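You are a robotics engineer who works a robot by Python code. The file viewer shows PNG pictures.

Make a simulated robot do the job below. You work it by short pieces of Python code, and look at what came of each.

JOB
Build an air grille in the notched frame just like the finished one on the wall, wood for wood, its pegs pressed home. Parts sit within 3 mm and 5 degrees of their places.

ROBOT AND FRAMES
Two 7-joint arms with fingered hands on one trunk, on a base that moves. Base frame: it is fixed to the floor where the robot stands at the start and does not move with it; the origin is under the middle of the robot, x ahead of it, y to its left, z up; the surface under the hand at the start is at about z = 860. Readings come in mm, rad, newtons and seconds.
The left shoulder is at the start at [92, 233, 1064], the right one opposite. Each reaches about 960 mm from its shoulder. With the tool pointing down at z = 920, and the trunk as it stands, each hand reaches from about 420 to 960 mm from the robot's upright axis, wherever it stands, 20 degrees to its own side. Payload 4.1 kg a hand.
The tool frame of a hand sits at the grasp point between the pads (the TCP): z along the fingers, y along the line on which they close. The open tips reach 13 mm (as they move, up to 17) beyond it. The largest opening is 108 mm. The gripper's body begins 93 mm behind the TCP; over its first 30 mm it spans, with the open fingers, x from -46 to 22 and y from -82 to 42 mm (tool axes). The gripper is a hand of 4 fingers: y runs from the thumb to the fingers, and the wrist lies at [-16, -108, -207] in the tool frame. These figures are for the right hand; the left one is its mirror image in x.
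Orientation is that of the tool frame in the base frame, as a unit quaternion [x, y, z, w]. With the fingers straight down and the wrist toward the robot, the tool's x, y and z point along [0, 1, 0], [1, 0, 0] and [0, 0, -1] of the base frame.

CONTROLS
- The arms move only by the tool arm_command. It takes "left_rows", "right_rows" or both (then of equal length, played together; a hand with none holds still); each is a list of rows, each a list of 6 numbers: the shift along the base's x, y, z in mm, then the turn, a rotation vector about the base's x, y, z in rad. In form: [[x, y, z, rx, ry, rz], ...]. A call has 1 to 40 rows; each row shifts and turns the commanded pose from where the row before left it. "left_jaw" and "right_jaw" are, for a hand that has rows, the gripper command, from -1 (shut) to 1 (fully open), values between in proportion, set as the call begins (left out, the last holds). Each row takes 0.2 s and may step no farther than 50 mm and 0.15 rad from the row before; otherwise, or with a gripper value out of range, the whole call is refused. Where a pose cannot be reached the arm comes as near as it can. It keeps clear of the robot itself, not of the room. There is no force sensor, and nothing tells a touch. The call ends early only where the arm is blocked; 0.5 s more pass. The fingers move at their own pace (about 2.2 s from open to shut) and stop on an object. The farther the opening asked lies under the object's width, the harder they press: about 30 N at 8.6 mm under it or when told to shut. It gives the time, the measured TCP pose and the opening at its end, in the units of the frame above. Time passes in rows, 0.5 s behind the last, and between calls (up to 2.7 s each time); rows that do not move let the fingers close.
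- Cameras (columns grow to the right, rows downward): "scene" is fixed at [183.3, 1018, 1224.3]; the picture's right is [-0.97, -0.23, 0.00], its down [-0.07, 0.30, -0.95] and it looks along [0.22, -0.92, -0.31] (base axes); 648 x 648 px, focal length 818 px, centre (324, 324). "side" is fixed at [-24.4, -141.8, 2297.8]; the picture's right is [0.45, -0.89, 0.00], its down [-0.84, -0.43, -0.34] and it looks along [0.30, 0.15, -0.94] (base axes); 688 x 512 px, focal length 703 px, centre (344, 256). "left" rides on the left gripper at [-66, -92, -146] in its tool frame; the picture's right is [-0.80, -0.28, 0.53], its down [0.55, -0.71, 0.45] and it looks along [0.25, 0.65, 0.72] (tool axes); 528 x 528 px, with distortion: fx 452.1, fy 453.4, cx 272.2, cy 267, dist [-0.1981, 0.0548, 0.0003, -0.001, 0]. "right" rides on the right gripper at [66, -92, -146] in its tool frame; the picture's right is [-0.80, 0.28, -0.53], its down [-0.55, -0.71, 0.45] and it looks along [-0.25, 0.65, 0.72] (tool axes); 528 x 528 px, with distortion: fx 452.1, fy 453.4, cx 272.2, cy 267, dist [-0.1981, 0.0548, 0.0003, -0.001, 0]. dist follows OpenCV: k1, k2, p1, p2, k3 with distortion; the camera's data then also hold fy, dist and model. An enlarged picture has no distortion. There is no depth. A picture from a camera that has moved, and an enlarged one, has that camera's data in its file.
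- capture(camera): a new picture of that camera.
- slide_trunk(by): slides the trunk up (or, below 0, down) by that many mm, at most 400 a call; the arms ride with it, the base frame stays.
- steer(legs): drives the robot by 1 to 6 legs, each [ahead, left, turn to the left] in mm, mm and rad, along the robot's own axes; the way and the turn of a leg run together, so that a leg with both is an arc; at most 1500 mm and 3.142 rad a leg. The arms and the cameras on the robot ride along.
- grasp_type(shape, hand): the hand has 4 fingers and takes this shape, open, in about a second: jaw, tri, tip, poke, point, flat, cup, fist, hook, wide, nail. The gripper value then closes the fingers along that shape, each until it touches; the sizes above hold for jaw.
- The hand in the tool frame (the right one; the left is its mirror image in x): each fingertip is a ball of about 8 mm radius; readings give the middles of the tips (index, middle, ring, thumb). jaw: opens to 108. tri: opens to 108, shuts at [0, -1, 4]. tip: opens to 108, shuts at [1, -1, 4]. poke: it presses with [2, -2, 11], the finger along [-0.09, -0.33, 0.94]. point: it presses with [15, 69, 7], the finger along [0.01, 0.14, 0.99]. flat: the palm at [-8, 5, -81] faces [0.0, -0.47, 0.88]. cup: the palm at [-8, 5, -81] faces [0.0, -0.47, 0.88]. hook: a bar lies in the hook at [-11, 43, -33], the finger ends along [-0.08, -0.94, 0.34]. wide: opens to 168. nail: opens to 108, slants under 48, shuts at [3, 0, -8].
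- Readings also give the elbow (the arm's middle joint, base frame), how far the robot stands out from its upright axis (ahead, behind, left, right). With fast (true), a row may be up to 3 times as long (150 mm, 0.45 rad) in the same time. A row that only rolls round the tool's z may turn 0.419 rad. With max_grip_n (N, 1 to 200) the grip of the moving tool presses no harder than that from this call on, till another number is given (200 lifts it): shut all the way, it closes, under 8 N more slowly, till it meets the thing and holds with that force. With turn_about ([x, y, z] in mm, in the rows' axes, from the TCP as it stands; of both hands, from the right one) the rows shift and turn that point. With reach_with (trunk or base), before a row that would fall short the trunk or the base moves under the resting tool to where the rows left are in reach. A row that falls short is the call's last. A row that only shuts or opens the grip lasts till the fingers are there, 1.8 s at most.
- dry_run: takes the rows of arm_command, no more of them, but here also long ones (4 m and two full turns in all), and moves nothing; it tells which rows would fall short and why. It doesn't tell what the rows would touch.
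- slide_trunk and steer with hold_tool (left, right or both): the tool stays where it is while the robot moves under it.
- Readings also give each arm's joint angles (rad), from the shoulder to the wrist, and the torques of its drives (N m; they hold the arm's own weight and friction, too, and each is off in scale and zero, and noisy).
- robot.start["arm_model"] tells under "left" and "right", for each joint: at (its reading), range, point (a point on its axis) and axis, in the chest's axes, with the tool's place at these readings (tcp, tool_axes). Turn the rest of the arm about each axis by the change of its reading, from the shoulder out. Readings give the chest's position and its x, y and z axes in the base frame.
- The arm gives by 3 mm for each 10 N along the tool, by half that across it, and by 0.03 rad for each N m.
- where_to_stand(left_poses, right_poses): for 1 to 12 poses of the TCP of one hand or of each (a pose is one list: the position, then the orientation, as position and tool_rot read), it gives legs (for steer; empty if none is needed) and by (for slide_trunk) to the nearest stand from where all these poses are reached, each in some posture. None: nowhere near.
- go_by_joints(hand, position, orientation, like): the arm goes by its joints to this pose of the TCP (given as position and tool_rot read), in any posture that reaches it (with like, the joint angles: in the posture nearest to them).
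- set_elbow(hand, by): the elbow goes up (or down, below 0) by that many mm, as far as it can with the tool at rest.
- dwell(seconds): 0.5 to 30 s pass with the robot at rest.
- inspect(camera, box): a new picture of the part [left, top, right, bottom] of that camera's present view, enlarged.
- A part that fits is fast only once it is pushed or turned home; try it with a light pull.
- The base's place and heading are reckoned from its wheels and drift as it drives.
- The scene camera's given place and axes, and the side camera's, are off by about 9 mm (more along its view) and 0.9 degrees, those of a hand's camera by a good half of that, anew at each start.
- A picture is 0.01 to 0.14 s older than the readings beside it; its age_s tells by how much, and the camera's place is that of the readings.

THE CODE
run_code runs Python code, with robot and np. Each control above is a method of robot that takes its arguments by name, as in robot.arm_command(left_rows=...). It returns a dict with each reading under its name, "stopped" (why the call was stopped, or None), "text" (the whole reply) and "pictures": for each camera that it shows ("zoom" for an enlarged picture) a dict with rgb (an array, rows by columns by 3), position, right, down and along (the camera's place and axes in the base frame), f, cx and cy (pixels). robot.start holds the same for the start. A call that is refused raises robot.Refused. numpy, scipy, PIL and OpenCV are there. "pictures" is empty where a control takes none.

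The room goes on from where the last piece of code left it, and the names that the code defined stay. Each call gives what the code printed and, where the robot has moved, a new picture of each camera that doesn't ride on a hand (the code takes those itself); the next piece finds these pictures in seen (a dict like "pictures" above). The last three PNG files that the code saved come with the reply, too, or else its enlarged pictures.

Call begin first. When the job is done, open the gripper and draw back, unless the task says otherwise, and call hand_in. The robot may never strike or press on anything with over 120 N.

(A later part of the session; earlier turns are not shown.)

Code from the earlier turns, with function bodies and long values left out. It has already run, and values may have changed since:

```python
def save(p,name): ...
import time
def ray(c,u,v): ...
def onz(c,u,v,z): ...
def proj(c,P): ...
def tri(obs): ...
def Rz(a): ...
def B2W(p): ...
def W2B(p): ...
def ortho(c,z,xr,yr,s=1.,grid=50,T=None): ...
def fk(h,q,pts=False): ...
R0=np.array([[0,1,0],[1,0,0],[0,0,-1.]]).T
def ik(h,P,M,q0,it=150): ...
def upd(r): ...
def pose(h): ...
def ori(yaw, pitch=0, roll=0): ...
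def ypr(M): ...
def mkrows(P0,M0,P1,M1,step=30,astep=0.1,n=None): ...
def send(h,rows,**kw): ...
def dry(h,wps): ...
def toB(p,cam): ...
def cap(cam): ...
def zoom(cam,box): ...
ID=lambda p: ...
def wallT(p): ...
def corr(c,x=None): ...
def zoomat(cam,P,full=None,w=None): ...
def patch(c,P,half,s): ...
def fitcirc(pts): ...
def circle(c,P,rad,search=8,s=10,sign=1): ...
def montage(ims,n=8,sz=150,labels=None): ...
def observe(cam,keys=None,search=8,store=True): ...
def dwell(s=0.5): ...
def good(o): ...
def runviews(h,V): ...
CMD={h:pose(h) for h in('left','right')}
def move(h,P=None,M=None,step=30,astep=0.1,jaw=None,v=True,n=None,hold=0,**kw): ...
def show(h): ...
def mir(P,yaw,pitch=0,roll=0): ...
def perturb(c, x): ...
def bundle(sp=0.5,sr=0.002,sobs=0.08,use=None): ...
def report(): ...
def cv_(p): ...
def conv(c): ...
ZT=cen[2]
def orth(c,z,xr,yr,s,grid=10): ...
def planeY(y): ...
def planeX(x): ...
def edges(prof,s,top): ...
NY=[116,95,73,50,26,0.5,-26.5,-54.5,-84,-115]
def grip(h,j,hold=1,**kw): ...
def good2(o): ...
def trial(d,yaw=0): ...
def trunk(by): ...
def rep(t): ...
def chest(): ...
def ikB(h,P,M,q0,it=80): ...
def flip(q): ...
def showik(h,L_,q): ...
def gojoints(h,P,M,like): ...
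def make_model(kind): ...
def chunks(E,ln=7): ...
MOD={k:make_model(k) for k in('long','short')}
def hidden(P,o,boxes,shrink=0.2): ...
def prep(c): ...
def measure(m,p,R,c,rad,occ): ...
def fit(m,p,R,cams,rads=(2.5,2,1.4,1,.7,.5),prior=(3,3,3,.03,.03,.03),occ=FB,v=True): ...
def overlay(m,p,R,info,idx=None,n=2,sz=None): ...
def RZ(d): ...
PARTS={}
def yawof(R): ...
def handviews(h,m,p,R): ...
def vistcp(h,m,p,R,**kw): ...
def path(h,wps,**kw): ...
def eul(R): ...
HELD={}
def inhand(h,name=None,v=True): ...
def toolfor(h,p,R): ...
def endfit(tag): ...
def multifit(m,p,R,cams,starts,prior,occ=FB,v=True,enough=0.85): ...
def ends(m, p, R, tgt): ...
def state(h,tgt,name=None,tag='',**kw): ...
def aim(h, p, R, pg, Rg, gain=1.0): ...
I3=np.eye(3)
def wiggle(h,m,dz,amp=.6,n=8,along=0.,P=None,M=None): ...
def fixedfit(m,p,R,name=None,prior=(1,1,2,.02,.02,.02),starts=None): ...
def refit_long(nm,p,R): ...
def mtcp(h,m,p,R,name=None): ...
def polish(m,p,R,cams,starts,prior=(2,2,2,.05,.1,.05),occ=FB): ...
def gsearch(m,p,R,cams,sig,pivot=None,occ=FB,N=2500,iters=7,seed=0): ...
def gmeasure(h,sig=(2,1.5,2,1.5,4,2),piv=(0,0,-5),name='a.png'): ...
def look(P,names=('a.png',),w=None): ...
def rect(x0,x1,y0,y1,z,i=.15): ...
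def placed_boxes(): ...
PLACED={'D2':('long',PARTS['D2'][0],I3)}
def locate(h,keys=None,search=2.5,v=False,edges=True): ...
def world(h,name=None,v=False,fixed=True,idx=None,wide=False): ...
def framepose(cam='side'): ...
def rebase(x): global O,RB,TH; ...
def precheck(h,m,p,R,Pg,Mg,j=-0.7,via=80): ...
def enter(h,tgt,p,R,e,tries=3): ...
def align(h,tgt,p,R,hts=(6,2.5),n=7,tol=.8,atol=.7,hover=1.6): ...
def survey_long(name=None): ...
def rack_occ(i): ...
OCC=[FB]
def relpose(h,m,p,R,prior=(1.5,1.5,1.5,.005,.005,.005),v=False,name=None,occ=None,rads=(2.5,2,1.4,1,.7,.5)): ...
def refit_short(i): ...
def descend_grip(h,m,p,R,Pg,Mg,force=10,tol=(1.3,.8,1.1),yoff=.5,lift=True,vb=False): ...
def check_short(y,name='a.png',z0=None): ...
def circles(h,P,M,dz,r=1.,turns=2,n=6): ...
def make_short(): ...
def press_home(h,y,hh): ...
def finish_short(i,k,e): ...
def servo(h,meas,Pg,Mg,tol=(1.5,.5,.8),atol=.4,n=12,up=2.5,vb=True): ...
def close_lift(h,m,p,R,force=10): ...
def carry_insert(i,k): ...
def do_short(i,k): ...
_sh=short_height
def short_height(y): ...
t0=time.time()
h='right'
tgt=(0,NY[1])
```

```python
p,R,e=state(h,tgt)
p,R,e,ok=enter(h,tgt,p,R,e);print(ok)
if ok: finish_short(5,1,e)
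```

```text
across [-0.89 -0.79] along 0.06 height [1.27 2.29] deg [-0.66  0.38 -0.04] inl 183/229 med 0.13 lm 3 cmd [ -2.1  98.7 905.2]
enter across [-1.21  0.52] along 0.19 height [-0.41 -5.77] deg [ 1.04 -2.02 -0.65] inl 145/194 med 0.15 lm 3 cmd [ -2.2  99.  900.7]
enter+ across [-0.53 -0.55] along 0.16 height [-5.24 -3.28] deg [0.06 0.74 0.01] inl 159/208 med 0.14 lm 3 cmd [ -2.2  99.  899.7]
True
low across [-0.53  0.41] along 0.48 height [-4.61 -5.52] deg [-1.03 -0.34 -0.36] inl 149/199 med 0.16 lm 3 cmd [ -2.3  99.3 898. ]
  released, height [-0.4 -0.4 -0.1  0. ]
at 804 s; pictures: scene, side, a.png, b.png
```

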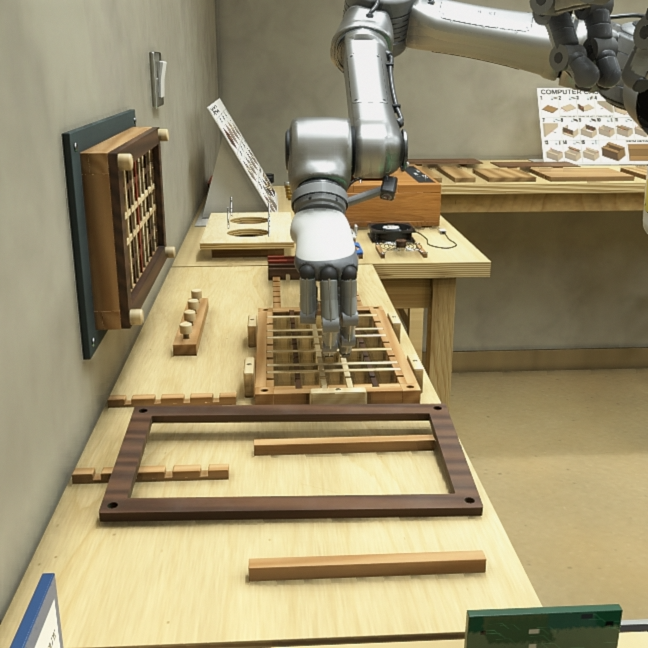

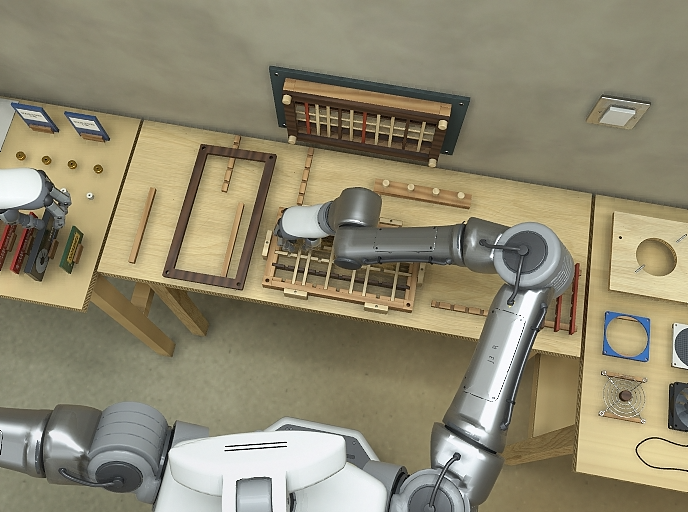

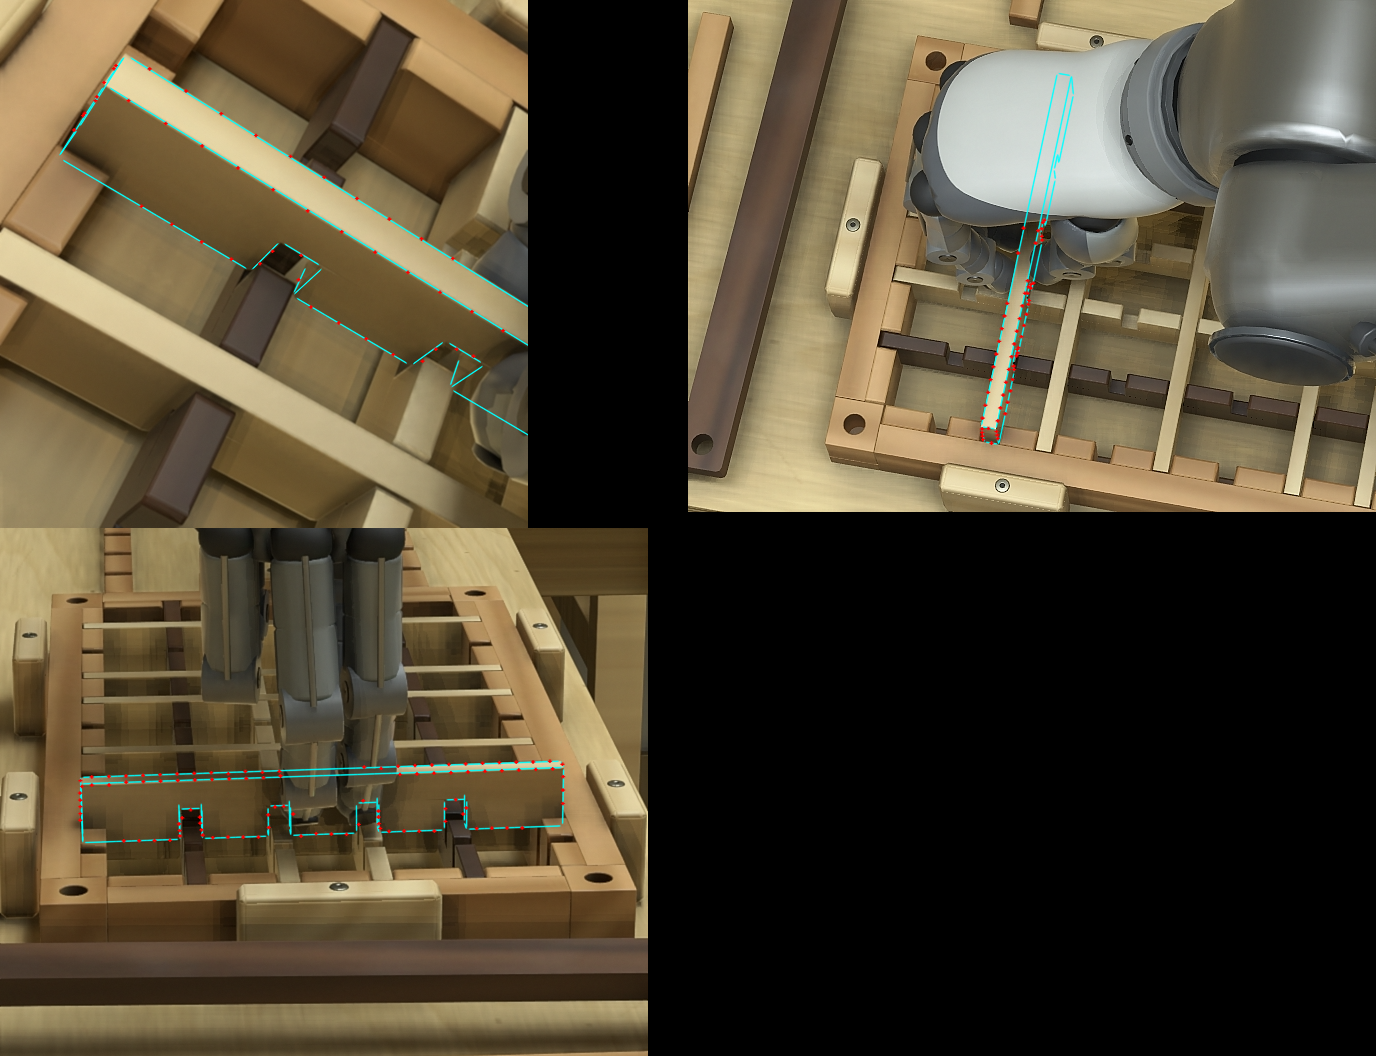

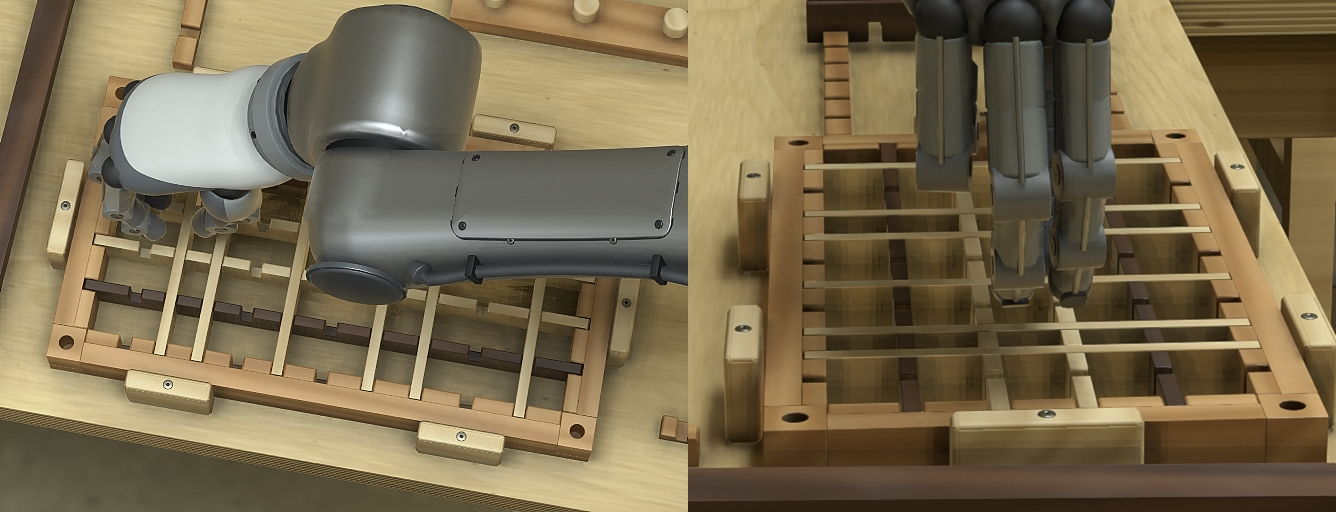

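```python
def carry_insert(i,k):
    h='right';tgt=(0,NY[k]);p=PARTS['S%d'%i][0]
    for P,M in [toolfor(h,(0,p[1]+15,930),I3),toolfor(h,(*tgt,930),I3),toolfor(h,(*tgt,917),I3)]: move(h,P,M,step=22,v=False)
    p,R,e=state(h,tgt,'a.png')
    p,R,e,ok=align(h,tgt,p,R,hts=(5.5,2.2),tol=.95,atol=.8,n=9);assert ok,'not aligned'
    p,R,e,ok=enter(h,tgt,p,R,e);assert ok,'not entered'
    finish_short(i,k,e)
for k_,v_ in PARTS.items(): print(k_,np.round(v_[0],1),eul(v_[1]))
do_short(6,8)
```

```text
D1 [-40.9  -0.2 885.1] [ 0.06  0.01 -0.07]
D2 [ 43.7  -0.3 885.3] [ 0.07  0.06 -0.11]
P1 [-12.1  -0.4 885.4] [ 0.07  3.41 -0.07]
P2 [ 15.    0.4 885.5] [-0.01  3.45 -0.11]
S0 [  -0.1 -210.1  883.5] [ 0.    0.   -0.07]
S1 [  -0.1 -241.1  883.5] [ 0.    0.   -0.12]
S2 [   0.2 -272.1  883.5] [ 0.    0.   -0.06]
S3 [   0.1 -303.1  883.5] [ 0.    0.   -0.06]
S4 [   0.1 -334.1  883.5] [ 0.    0.   -0.05]
S5 [  -0.1 -365.1  883.5] [ 0.    0.   -0.05]
S6 [   0.2 -396.4  883.5] [ 0.    0.   -0.09]
S7 [   0.2 -427.4  883.5] [ 0.    0.   -0.05]
S8 [   0.2 -458.4  883.5] [ 0.    0.   -0.07]
S9 [   0.  -489.3  883.5] [ 0.    0.   -0.08]
frame shift [-0.06  0.01] deg 0.038 4 res 0.05
  in hand [ 0.01 -1.24 -0.59] [ -1.76  -1.12 -90.43] [54] 50 med 0.02 gap 1.8
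  tips [[8.9, 7.9, 5.1], [-8.2, 8.0, 4.1], [-26.6, -4.3, -71.4], [1.7, -10.8, 3.2]]
 across [-3.04 -6.71] along 0.40 height [10.28 12.58] deg [-0.35  0.87  1.38] inl 147/213 med 0.14 lm 6 cmd [ -0.  -82.7 916.4]
 across [1.66 1.14] along -0.84 height [4.72 5.65] deg [-0.2   0.35  0.2 ] inl 169/239 med 0.09 lm 5 cmd [ -0.6 -78.  910.5]
 across [1.28 0.16] along -0.04 height [3.47 3.04] deg [ 0.1  -0.16  0.42] inl 160/214 med 0.09 lm 5 cmd [  0.  -79.2 908.2]
 across [0.1  0.26] along 1.24 height [2.81 2.55] deg [ 0.45 -0.1  -0.06] inl 159/207 med 0.10 lm 5 cmd [  0.1 -79.5 907.3]
 across [-0.28 -0.1 ] along -0.13 height [2.07 2.05] deg [ 0.05 -0.01 -0.07] inl 159/216 med 0.10 lm 5 cmd [ -0.5 -79.5 906.8]
enter across [ 0.36 -0.51] along -0.21 height [-2.87 -2.24] deg [-1.62  0.24  0.33] inl 156/207 med 0.11 lm 5 cmd [ -0.5 -79.4 901.9]
low across [0.33 0.63] along -0.30 height [-6.88 -6.39] deg [ 0.87  0.19 -0.11] inl 109/179 med 0.18 lm 5 cmd [ -0.4 -79.4 896.5]
  released, height [-1.1 -1.1 -1.2 -1.1]
at 840 s; pictures: scene, side, a.png, b.png
```

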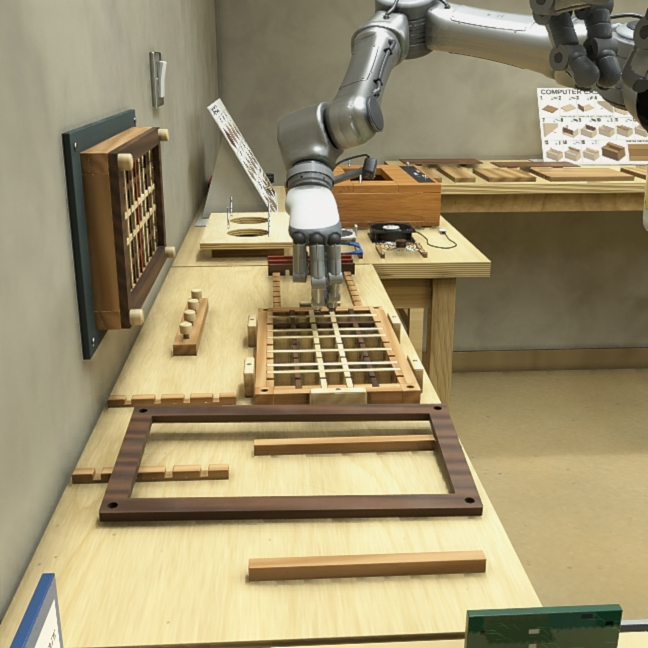

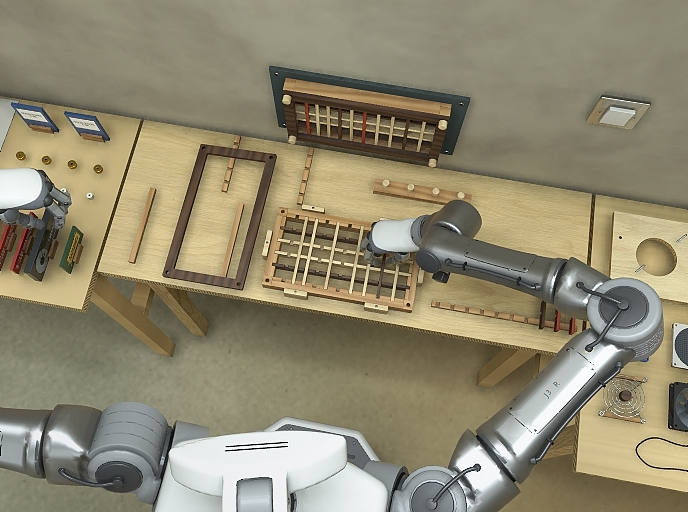

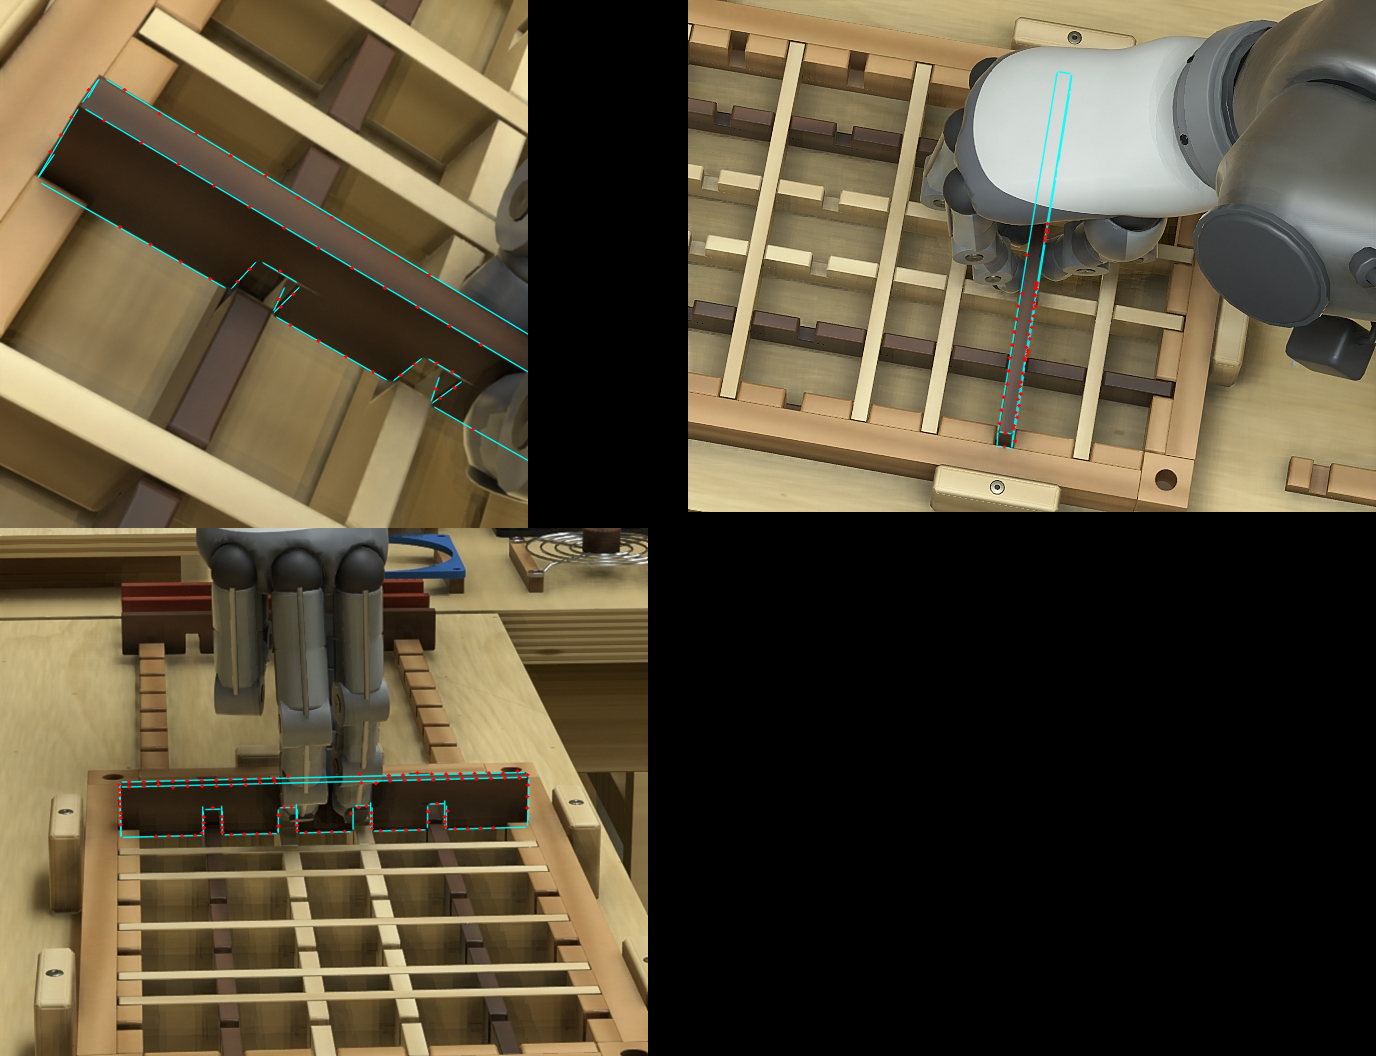

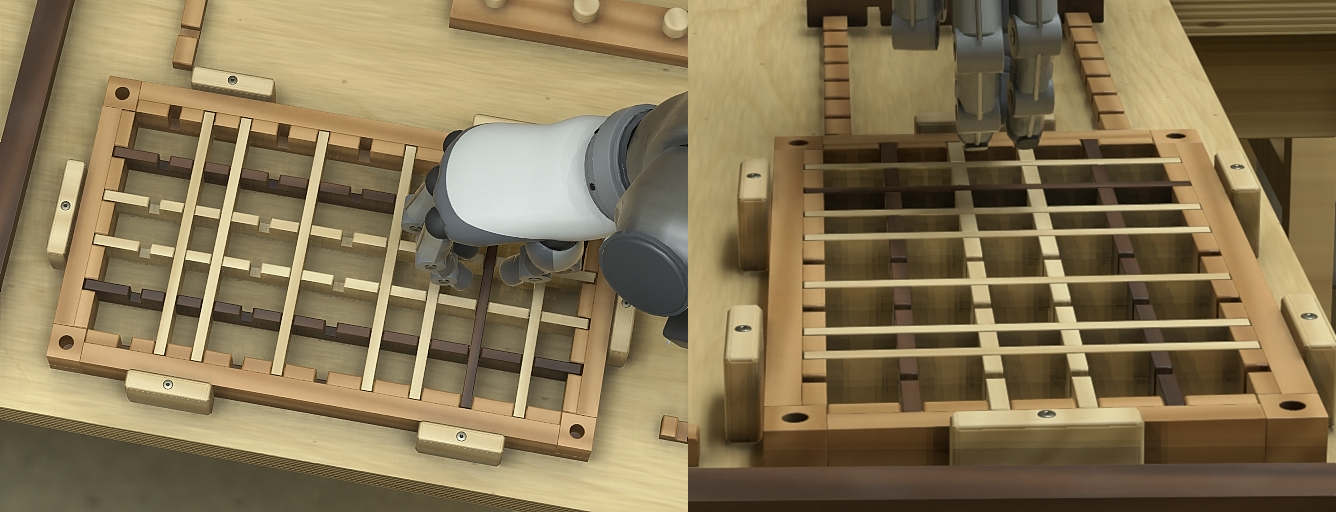

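```python
do_short(7,3)
```

```text
frame shift [-0.03  0.07] deg -0.016 4 res 0.08
  in hand [ 1.03 -3.72  3.78] [ 15.91  -0.44 -95.67] [38] 35 med 0.03 gap 0.3
  tips [[9.1, 8.6, 3.8], [-8.6, 6.3, 3.5], [-27.4, -5.9, -70.7], [0.7, -9.4, 3.6]]
 across [-4.31 -2.71] along -0.17 height [13.14 14.17] deg [ 1.14  0.39 -0.6 ] inl 125/185 med 0.14 lm 2 cmd [  0.7  54.7 919.6]
 across [-1.74 -0.09] along 1.60 height [6.75 3.57] deg [ 0.72 -1.2  -0.62] inl 136/199 med 0.13 lm 2 cmd [  0.6  58.6 911.3]
 across [ 0.48 -0.22] along -1.55 height [4.7  4.68] deg [ 0.49 -0.01  0.26] inl 133/201 med 0.14 lm 2 cmd [ -0.4  59.5 908.8]
 across [ 0.   -0.87] along -0.70 height [2.9  3.27] deg [0.07 0.14 0.33] inl 126/198 med 0.16 lm 2 cmd [  0.4  59.6 907.2]
enter across [ 0.08 -0.19] along 0.43 height [-3.44 -3.01] deg [-0.38  0.16  0.1 ] inl 122/182 med 0.11 lm 2 cmd [  0.7  59.7 901.3]
low across [-0.03 -0.26] along 0.46 height [-3.78 -3.41] deg [-1.21  0.14  0.09] inl 118/184 med 0.15 lm 2 cmd [  0.5  59.8 896.9]
  released, height [-0.7 -0.8 -0.2 -0.2]
at 872 s; pictures: scene, side, a.png, b.png
```

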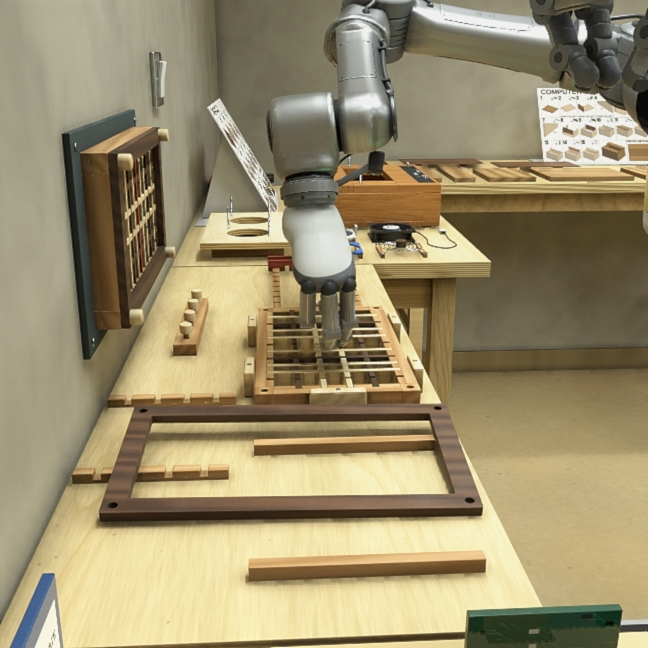

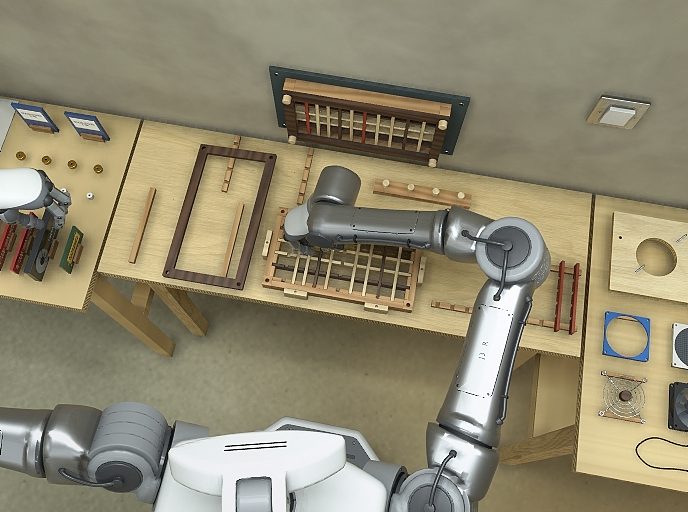

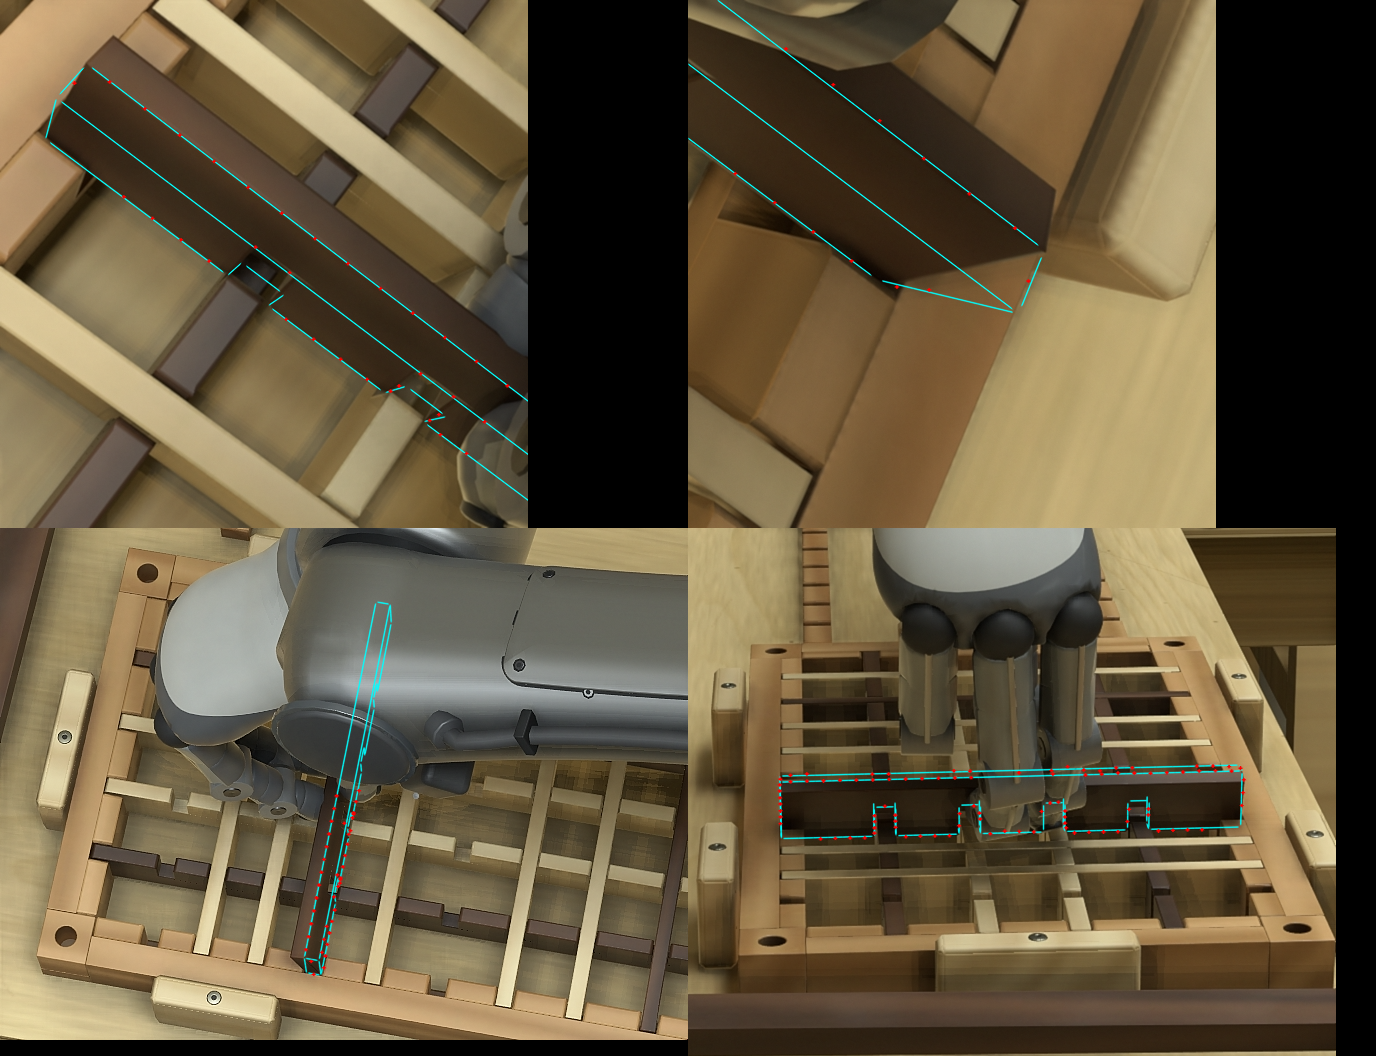

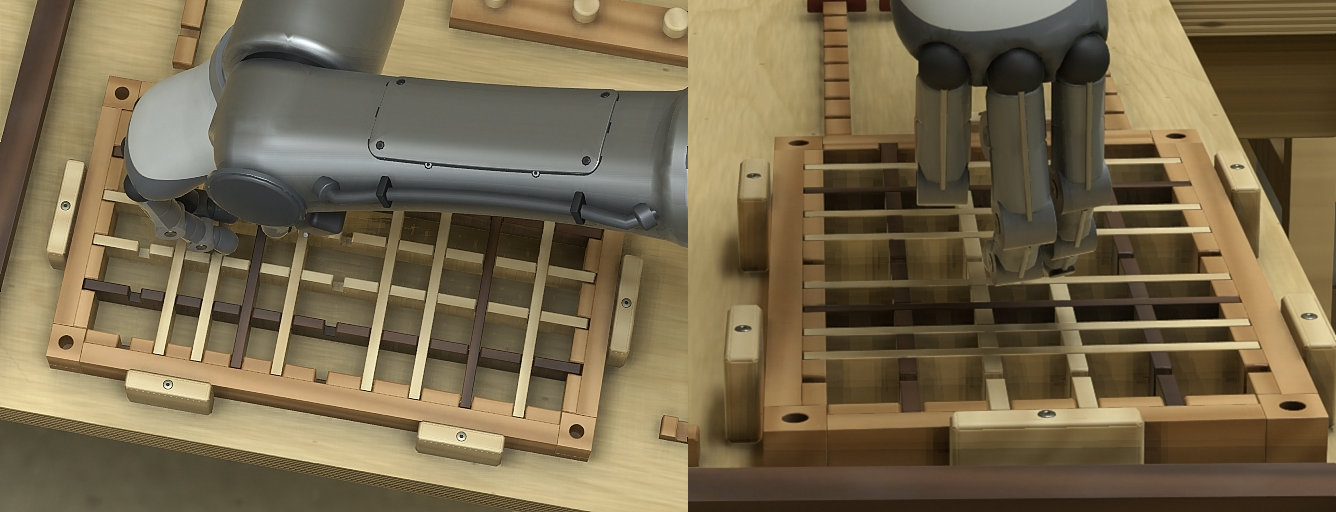

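```python
def grab_short(i):
    h='right';m=MOD['short'];nm='S%d'%i;p,R=PARTS[nm]
    P,M=CMD[h];move(h,(P[0],P[1],max(P[2],950)),M,v=False);move(h,(0,P[1],max(P[2],950)),ori(90),v=False)
    move(h,(0,p[1],950),ori(90),step=25,jaw=-0.6,v=False)
    fx=framepose()
    if np.abs(fx[:2]).max()<2 and abs(fx[2])<.01: rebase(fx)
    p,R=PARTS[nm];OCC[0]=rack_occ(i);Pg=p+[0,0,-.6];Mg=ori(90+yawof(R))
    move(h,Pg+[0,0,24],Mg,step=10,jaw=-0.75,hold=2,v=False)
    info=descend_grip(h,m,p,R,Pg,Mg,tol=(2.2,1.,1.2))
    rp=HELD[h][1];assert info['inl']>30 and np.abs(rp).max()<5,'odd grip'
grab_short(8)
```

```text
frame shift [-0.    0.18] deg -0.002 4 res 0.05
  in hand [ 0.72 -3.14  1.96] [ -2.51  -1.49 -91.58] [54] 51 med 0.02 gap 0.8
  tips [[8.8, 7.4, 5.0], [-9.1, 7.2, 3.9], [-27.0, -5.5, -70.9], [0.7, -10.5, 2.8]]
at 891 s; pictures: scene, side, a.png
```

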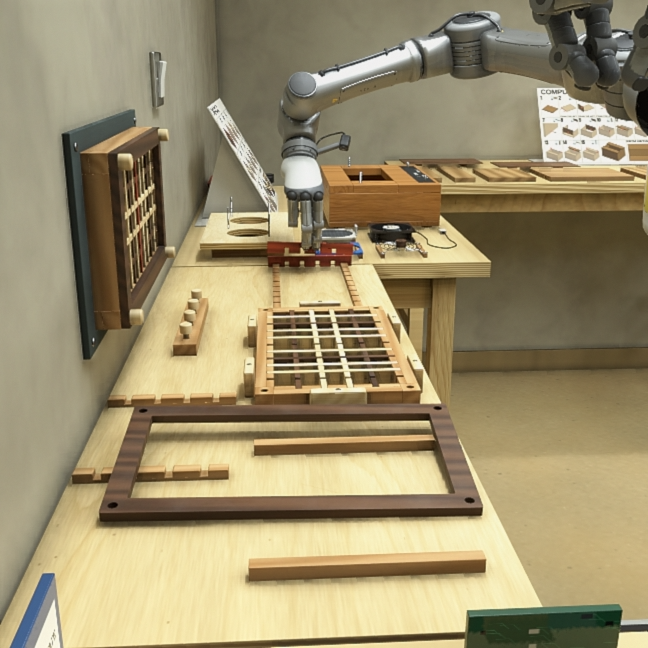

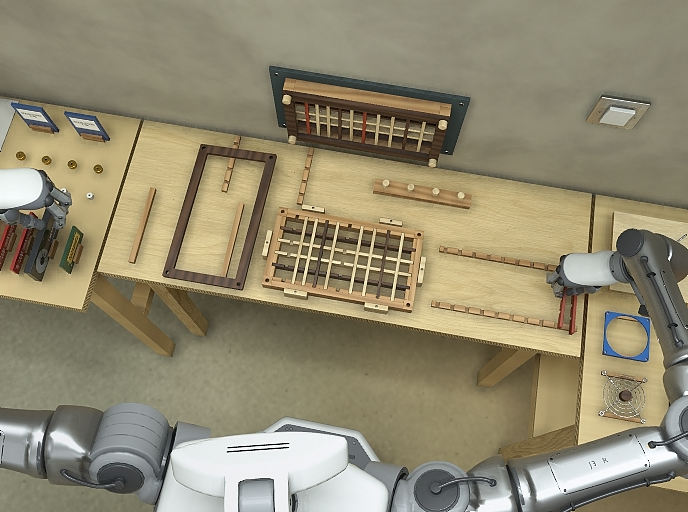

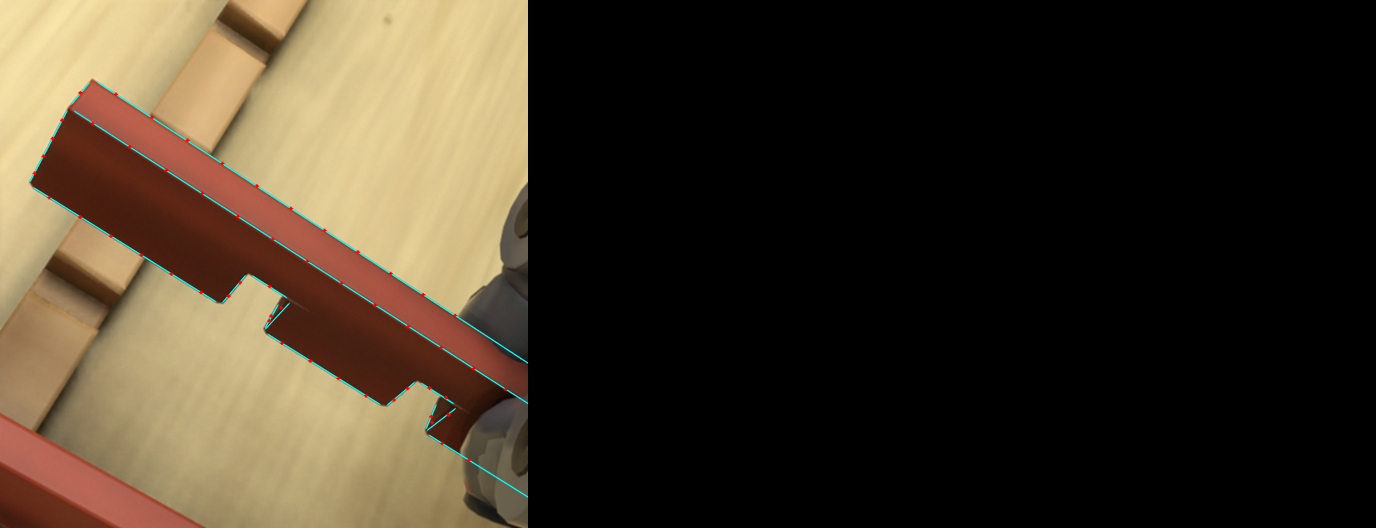

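```python
carry_insert(8,5)
```

```text
across [ 0.64 -2.95] along 2.38 height [10.57 15.  ] deg [-1.45  1.67  1.35] inl 182/235 med 0.09 lm 3 cmd [  0.7   3.6 919.1]
 across [-1.03 -1.69] along -0.01 height [5.27 5.46] deg [-0.13  0.07  0.25] inl 157/224 med 0.13 lm 3 cmd [ -2.2   4.2 911.8]
 across [1.04 0.1 ] along -1.14 height [4.74 4.98] deg [-0.06  0.09  0.35] inl 173/223 med 0.11 lm 3 cmd [ -2.2   5.3 909.3]
 across [0.22 0.61] along 0.57 height [2.51 2.98] deg [-0.21  0.18 -0.15] inl 172/228 med 0.11 lm 3 cmd [ -1.6   5.  907.7]
enter across [-0.35 -0.39] along 0.81 height [-3.1  -3.54] deg [ 1.49 -0.17  0.01] inl 163/202 med 0.09 lm 3 cmd [ -1.9   4.8 902.1]
low across [-0.11 -0.06] along 0.33 height [-7.13 -8.6 ] deg [ 1.21 -0.55 -0.02] inl 127/172 med 0.14 lm 3 cmd [ -2.3   5.  897.2]
  released, height [-0.7 -0.7 -0.1 -0.1]
at 909 s; pictures: scene, side, a.png, b.png
```

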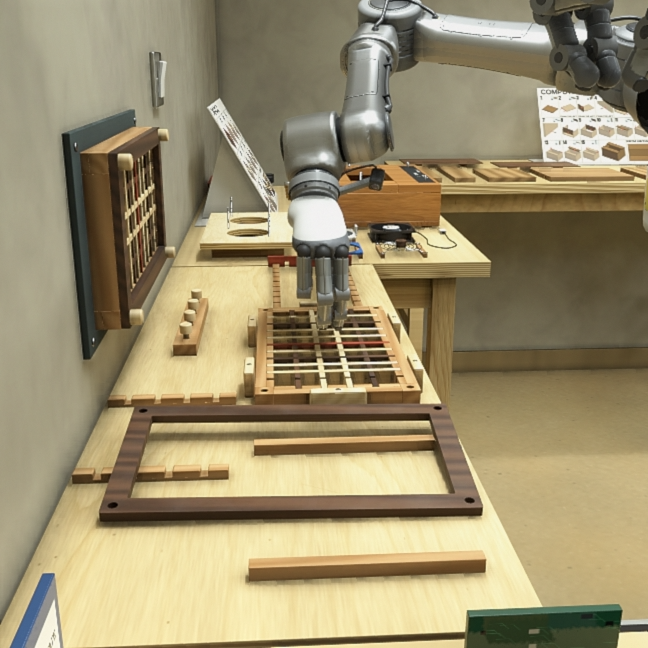

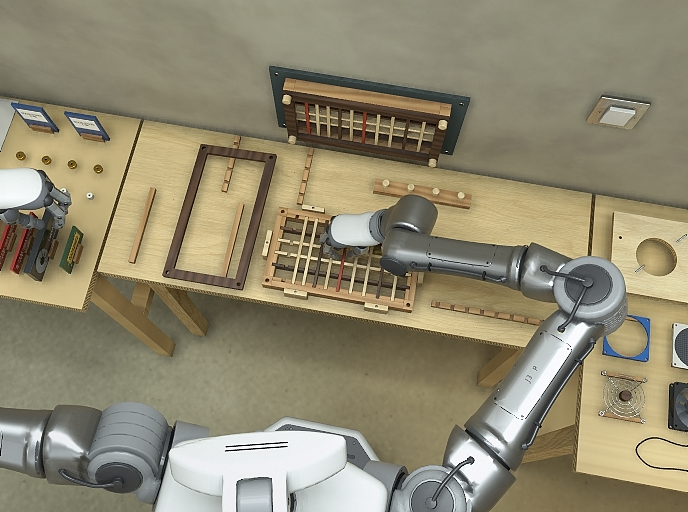

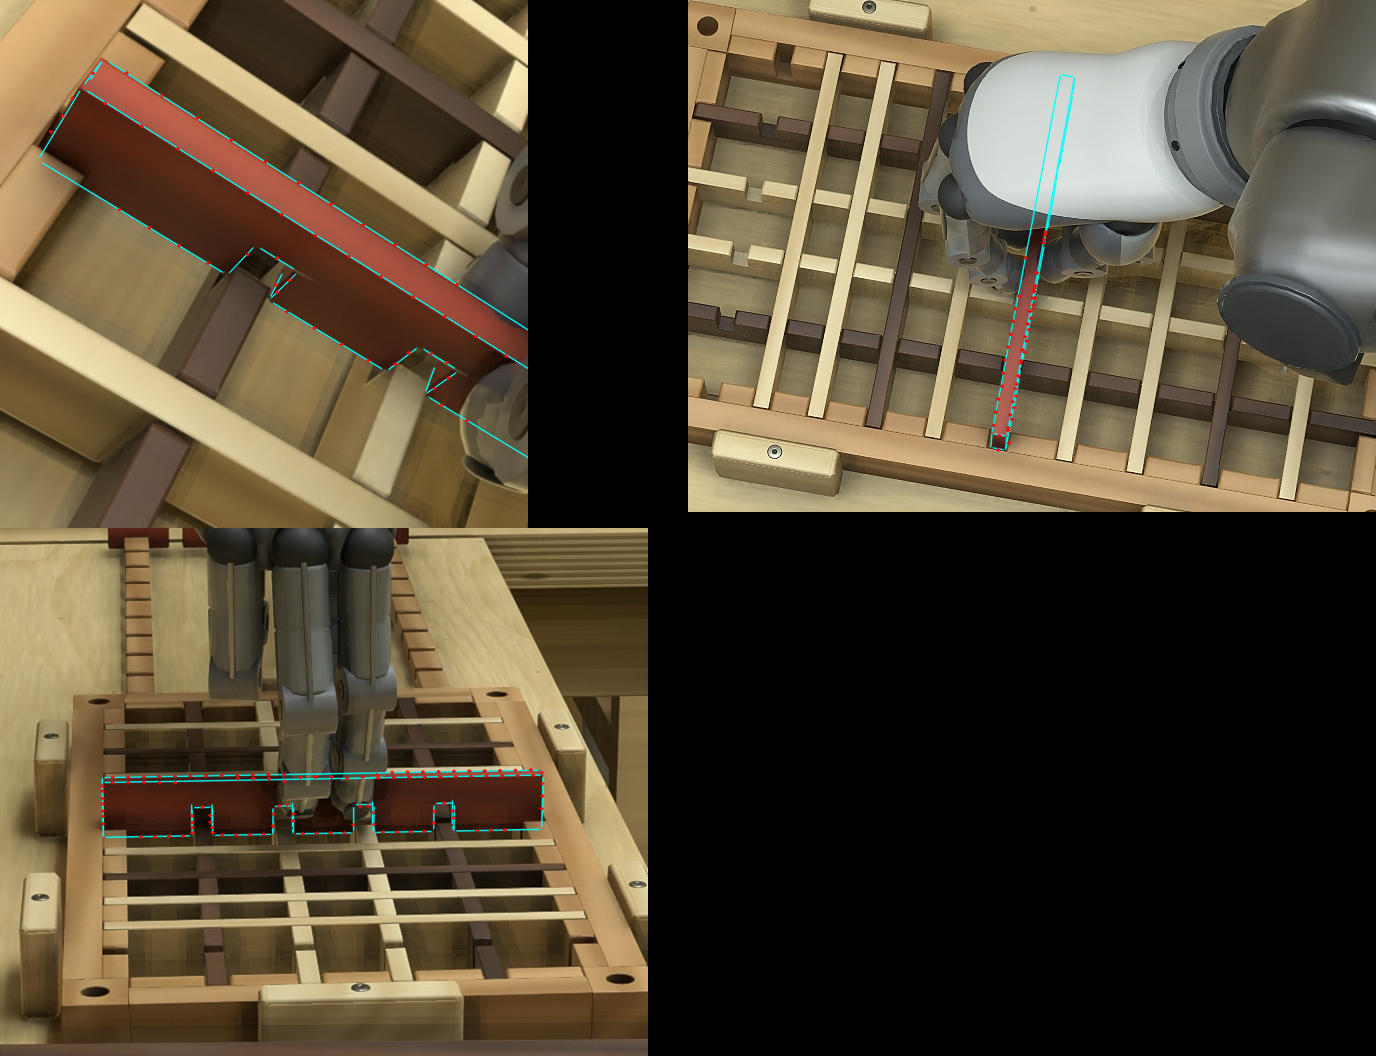

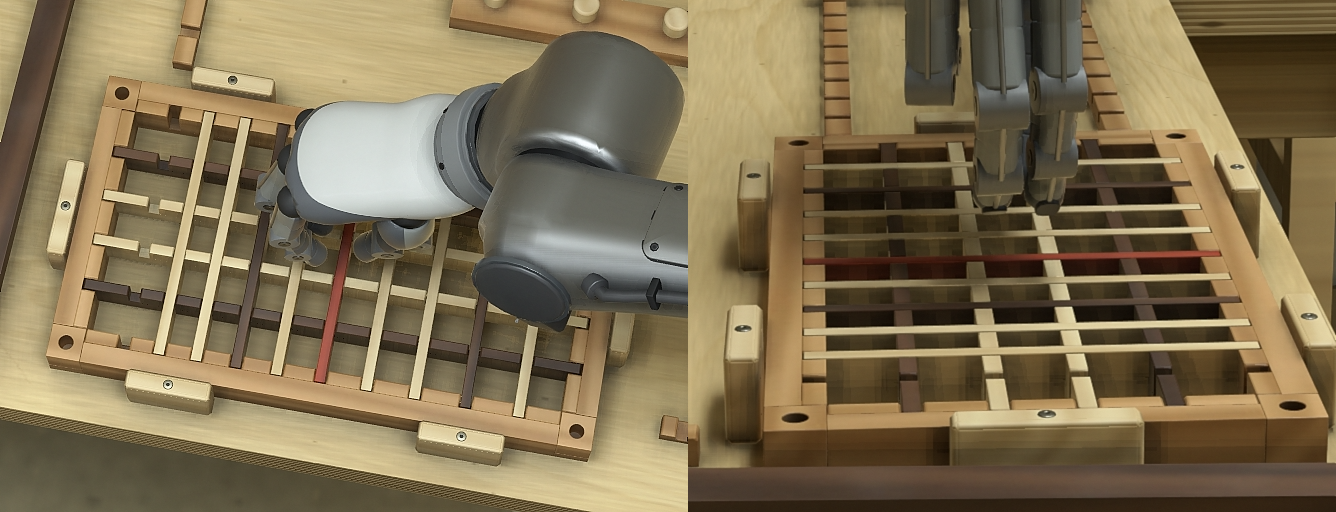

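```python
grab_short(9)
e_=eul(R0@HELD['right'][2]);print(e_)
assert abs(e_[0])<7 and abs(e_[1])<5
carry_insert(9,0)
```

```text
frame shift [-0.01  0.02] deg -0.006 4 res 0.05
  in hand [0.58 0.54 0.07] [ -2.38   0.16 -91.49] [53] 51 med 0.02 gap 3.3
  tips [[9.2, 7.9, 3.5], [-9.4, 7.1, 4.0], [-26.9, -4.4, -71.1], [0.5, -9.5, 3.1]]
[ -2.38   0.16 -91.49]
 across [-5.54 -6.47] along 4.67 height [12.93 13.43] deg [-0.72  0.19  0.35] inl 179/231 med 0.12 lm 2 cmd [  0.6 115.5 917.1]
 across [ 1.2  -2.72] along -0.16 height [5.76 8.16] deg [-2.99  0.9   1.48] inl 190/227 med 0.13 lm 2 cmd [ -4.1 121.3 909.4]
 across [-0.26  0.41] along 0.05 height [2.1  2.91] deg [ 0.65  0.31 -0.25] inl 158/228 med 0.12 lm 2 cmd [ -4.1 121.2 905.8]
enter across [-0.02  0.54] along 0.46 height [-1.56 -3.81] deg [-0.66 -0.85 -0.21] inl 166/207 med 0.10 lm 2 cmd [ -4.1 121.3 900.5]
low across [-0.37  0.01] along 0.30 height [-6.45 -7.36] deg [ 1.09 -0.35 -0.14] inl 145/185 med 0.11 lm 3 cmd [ -4.4 121.2 896.6]
  released, height [-0.4 -0.4  0.  -2.4]
at 945 s; pictures: scene, side, a.png, b.png
```

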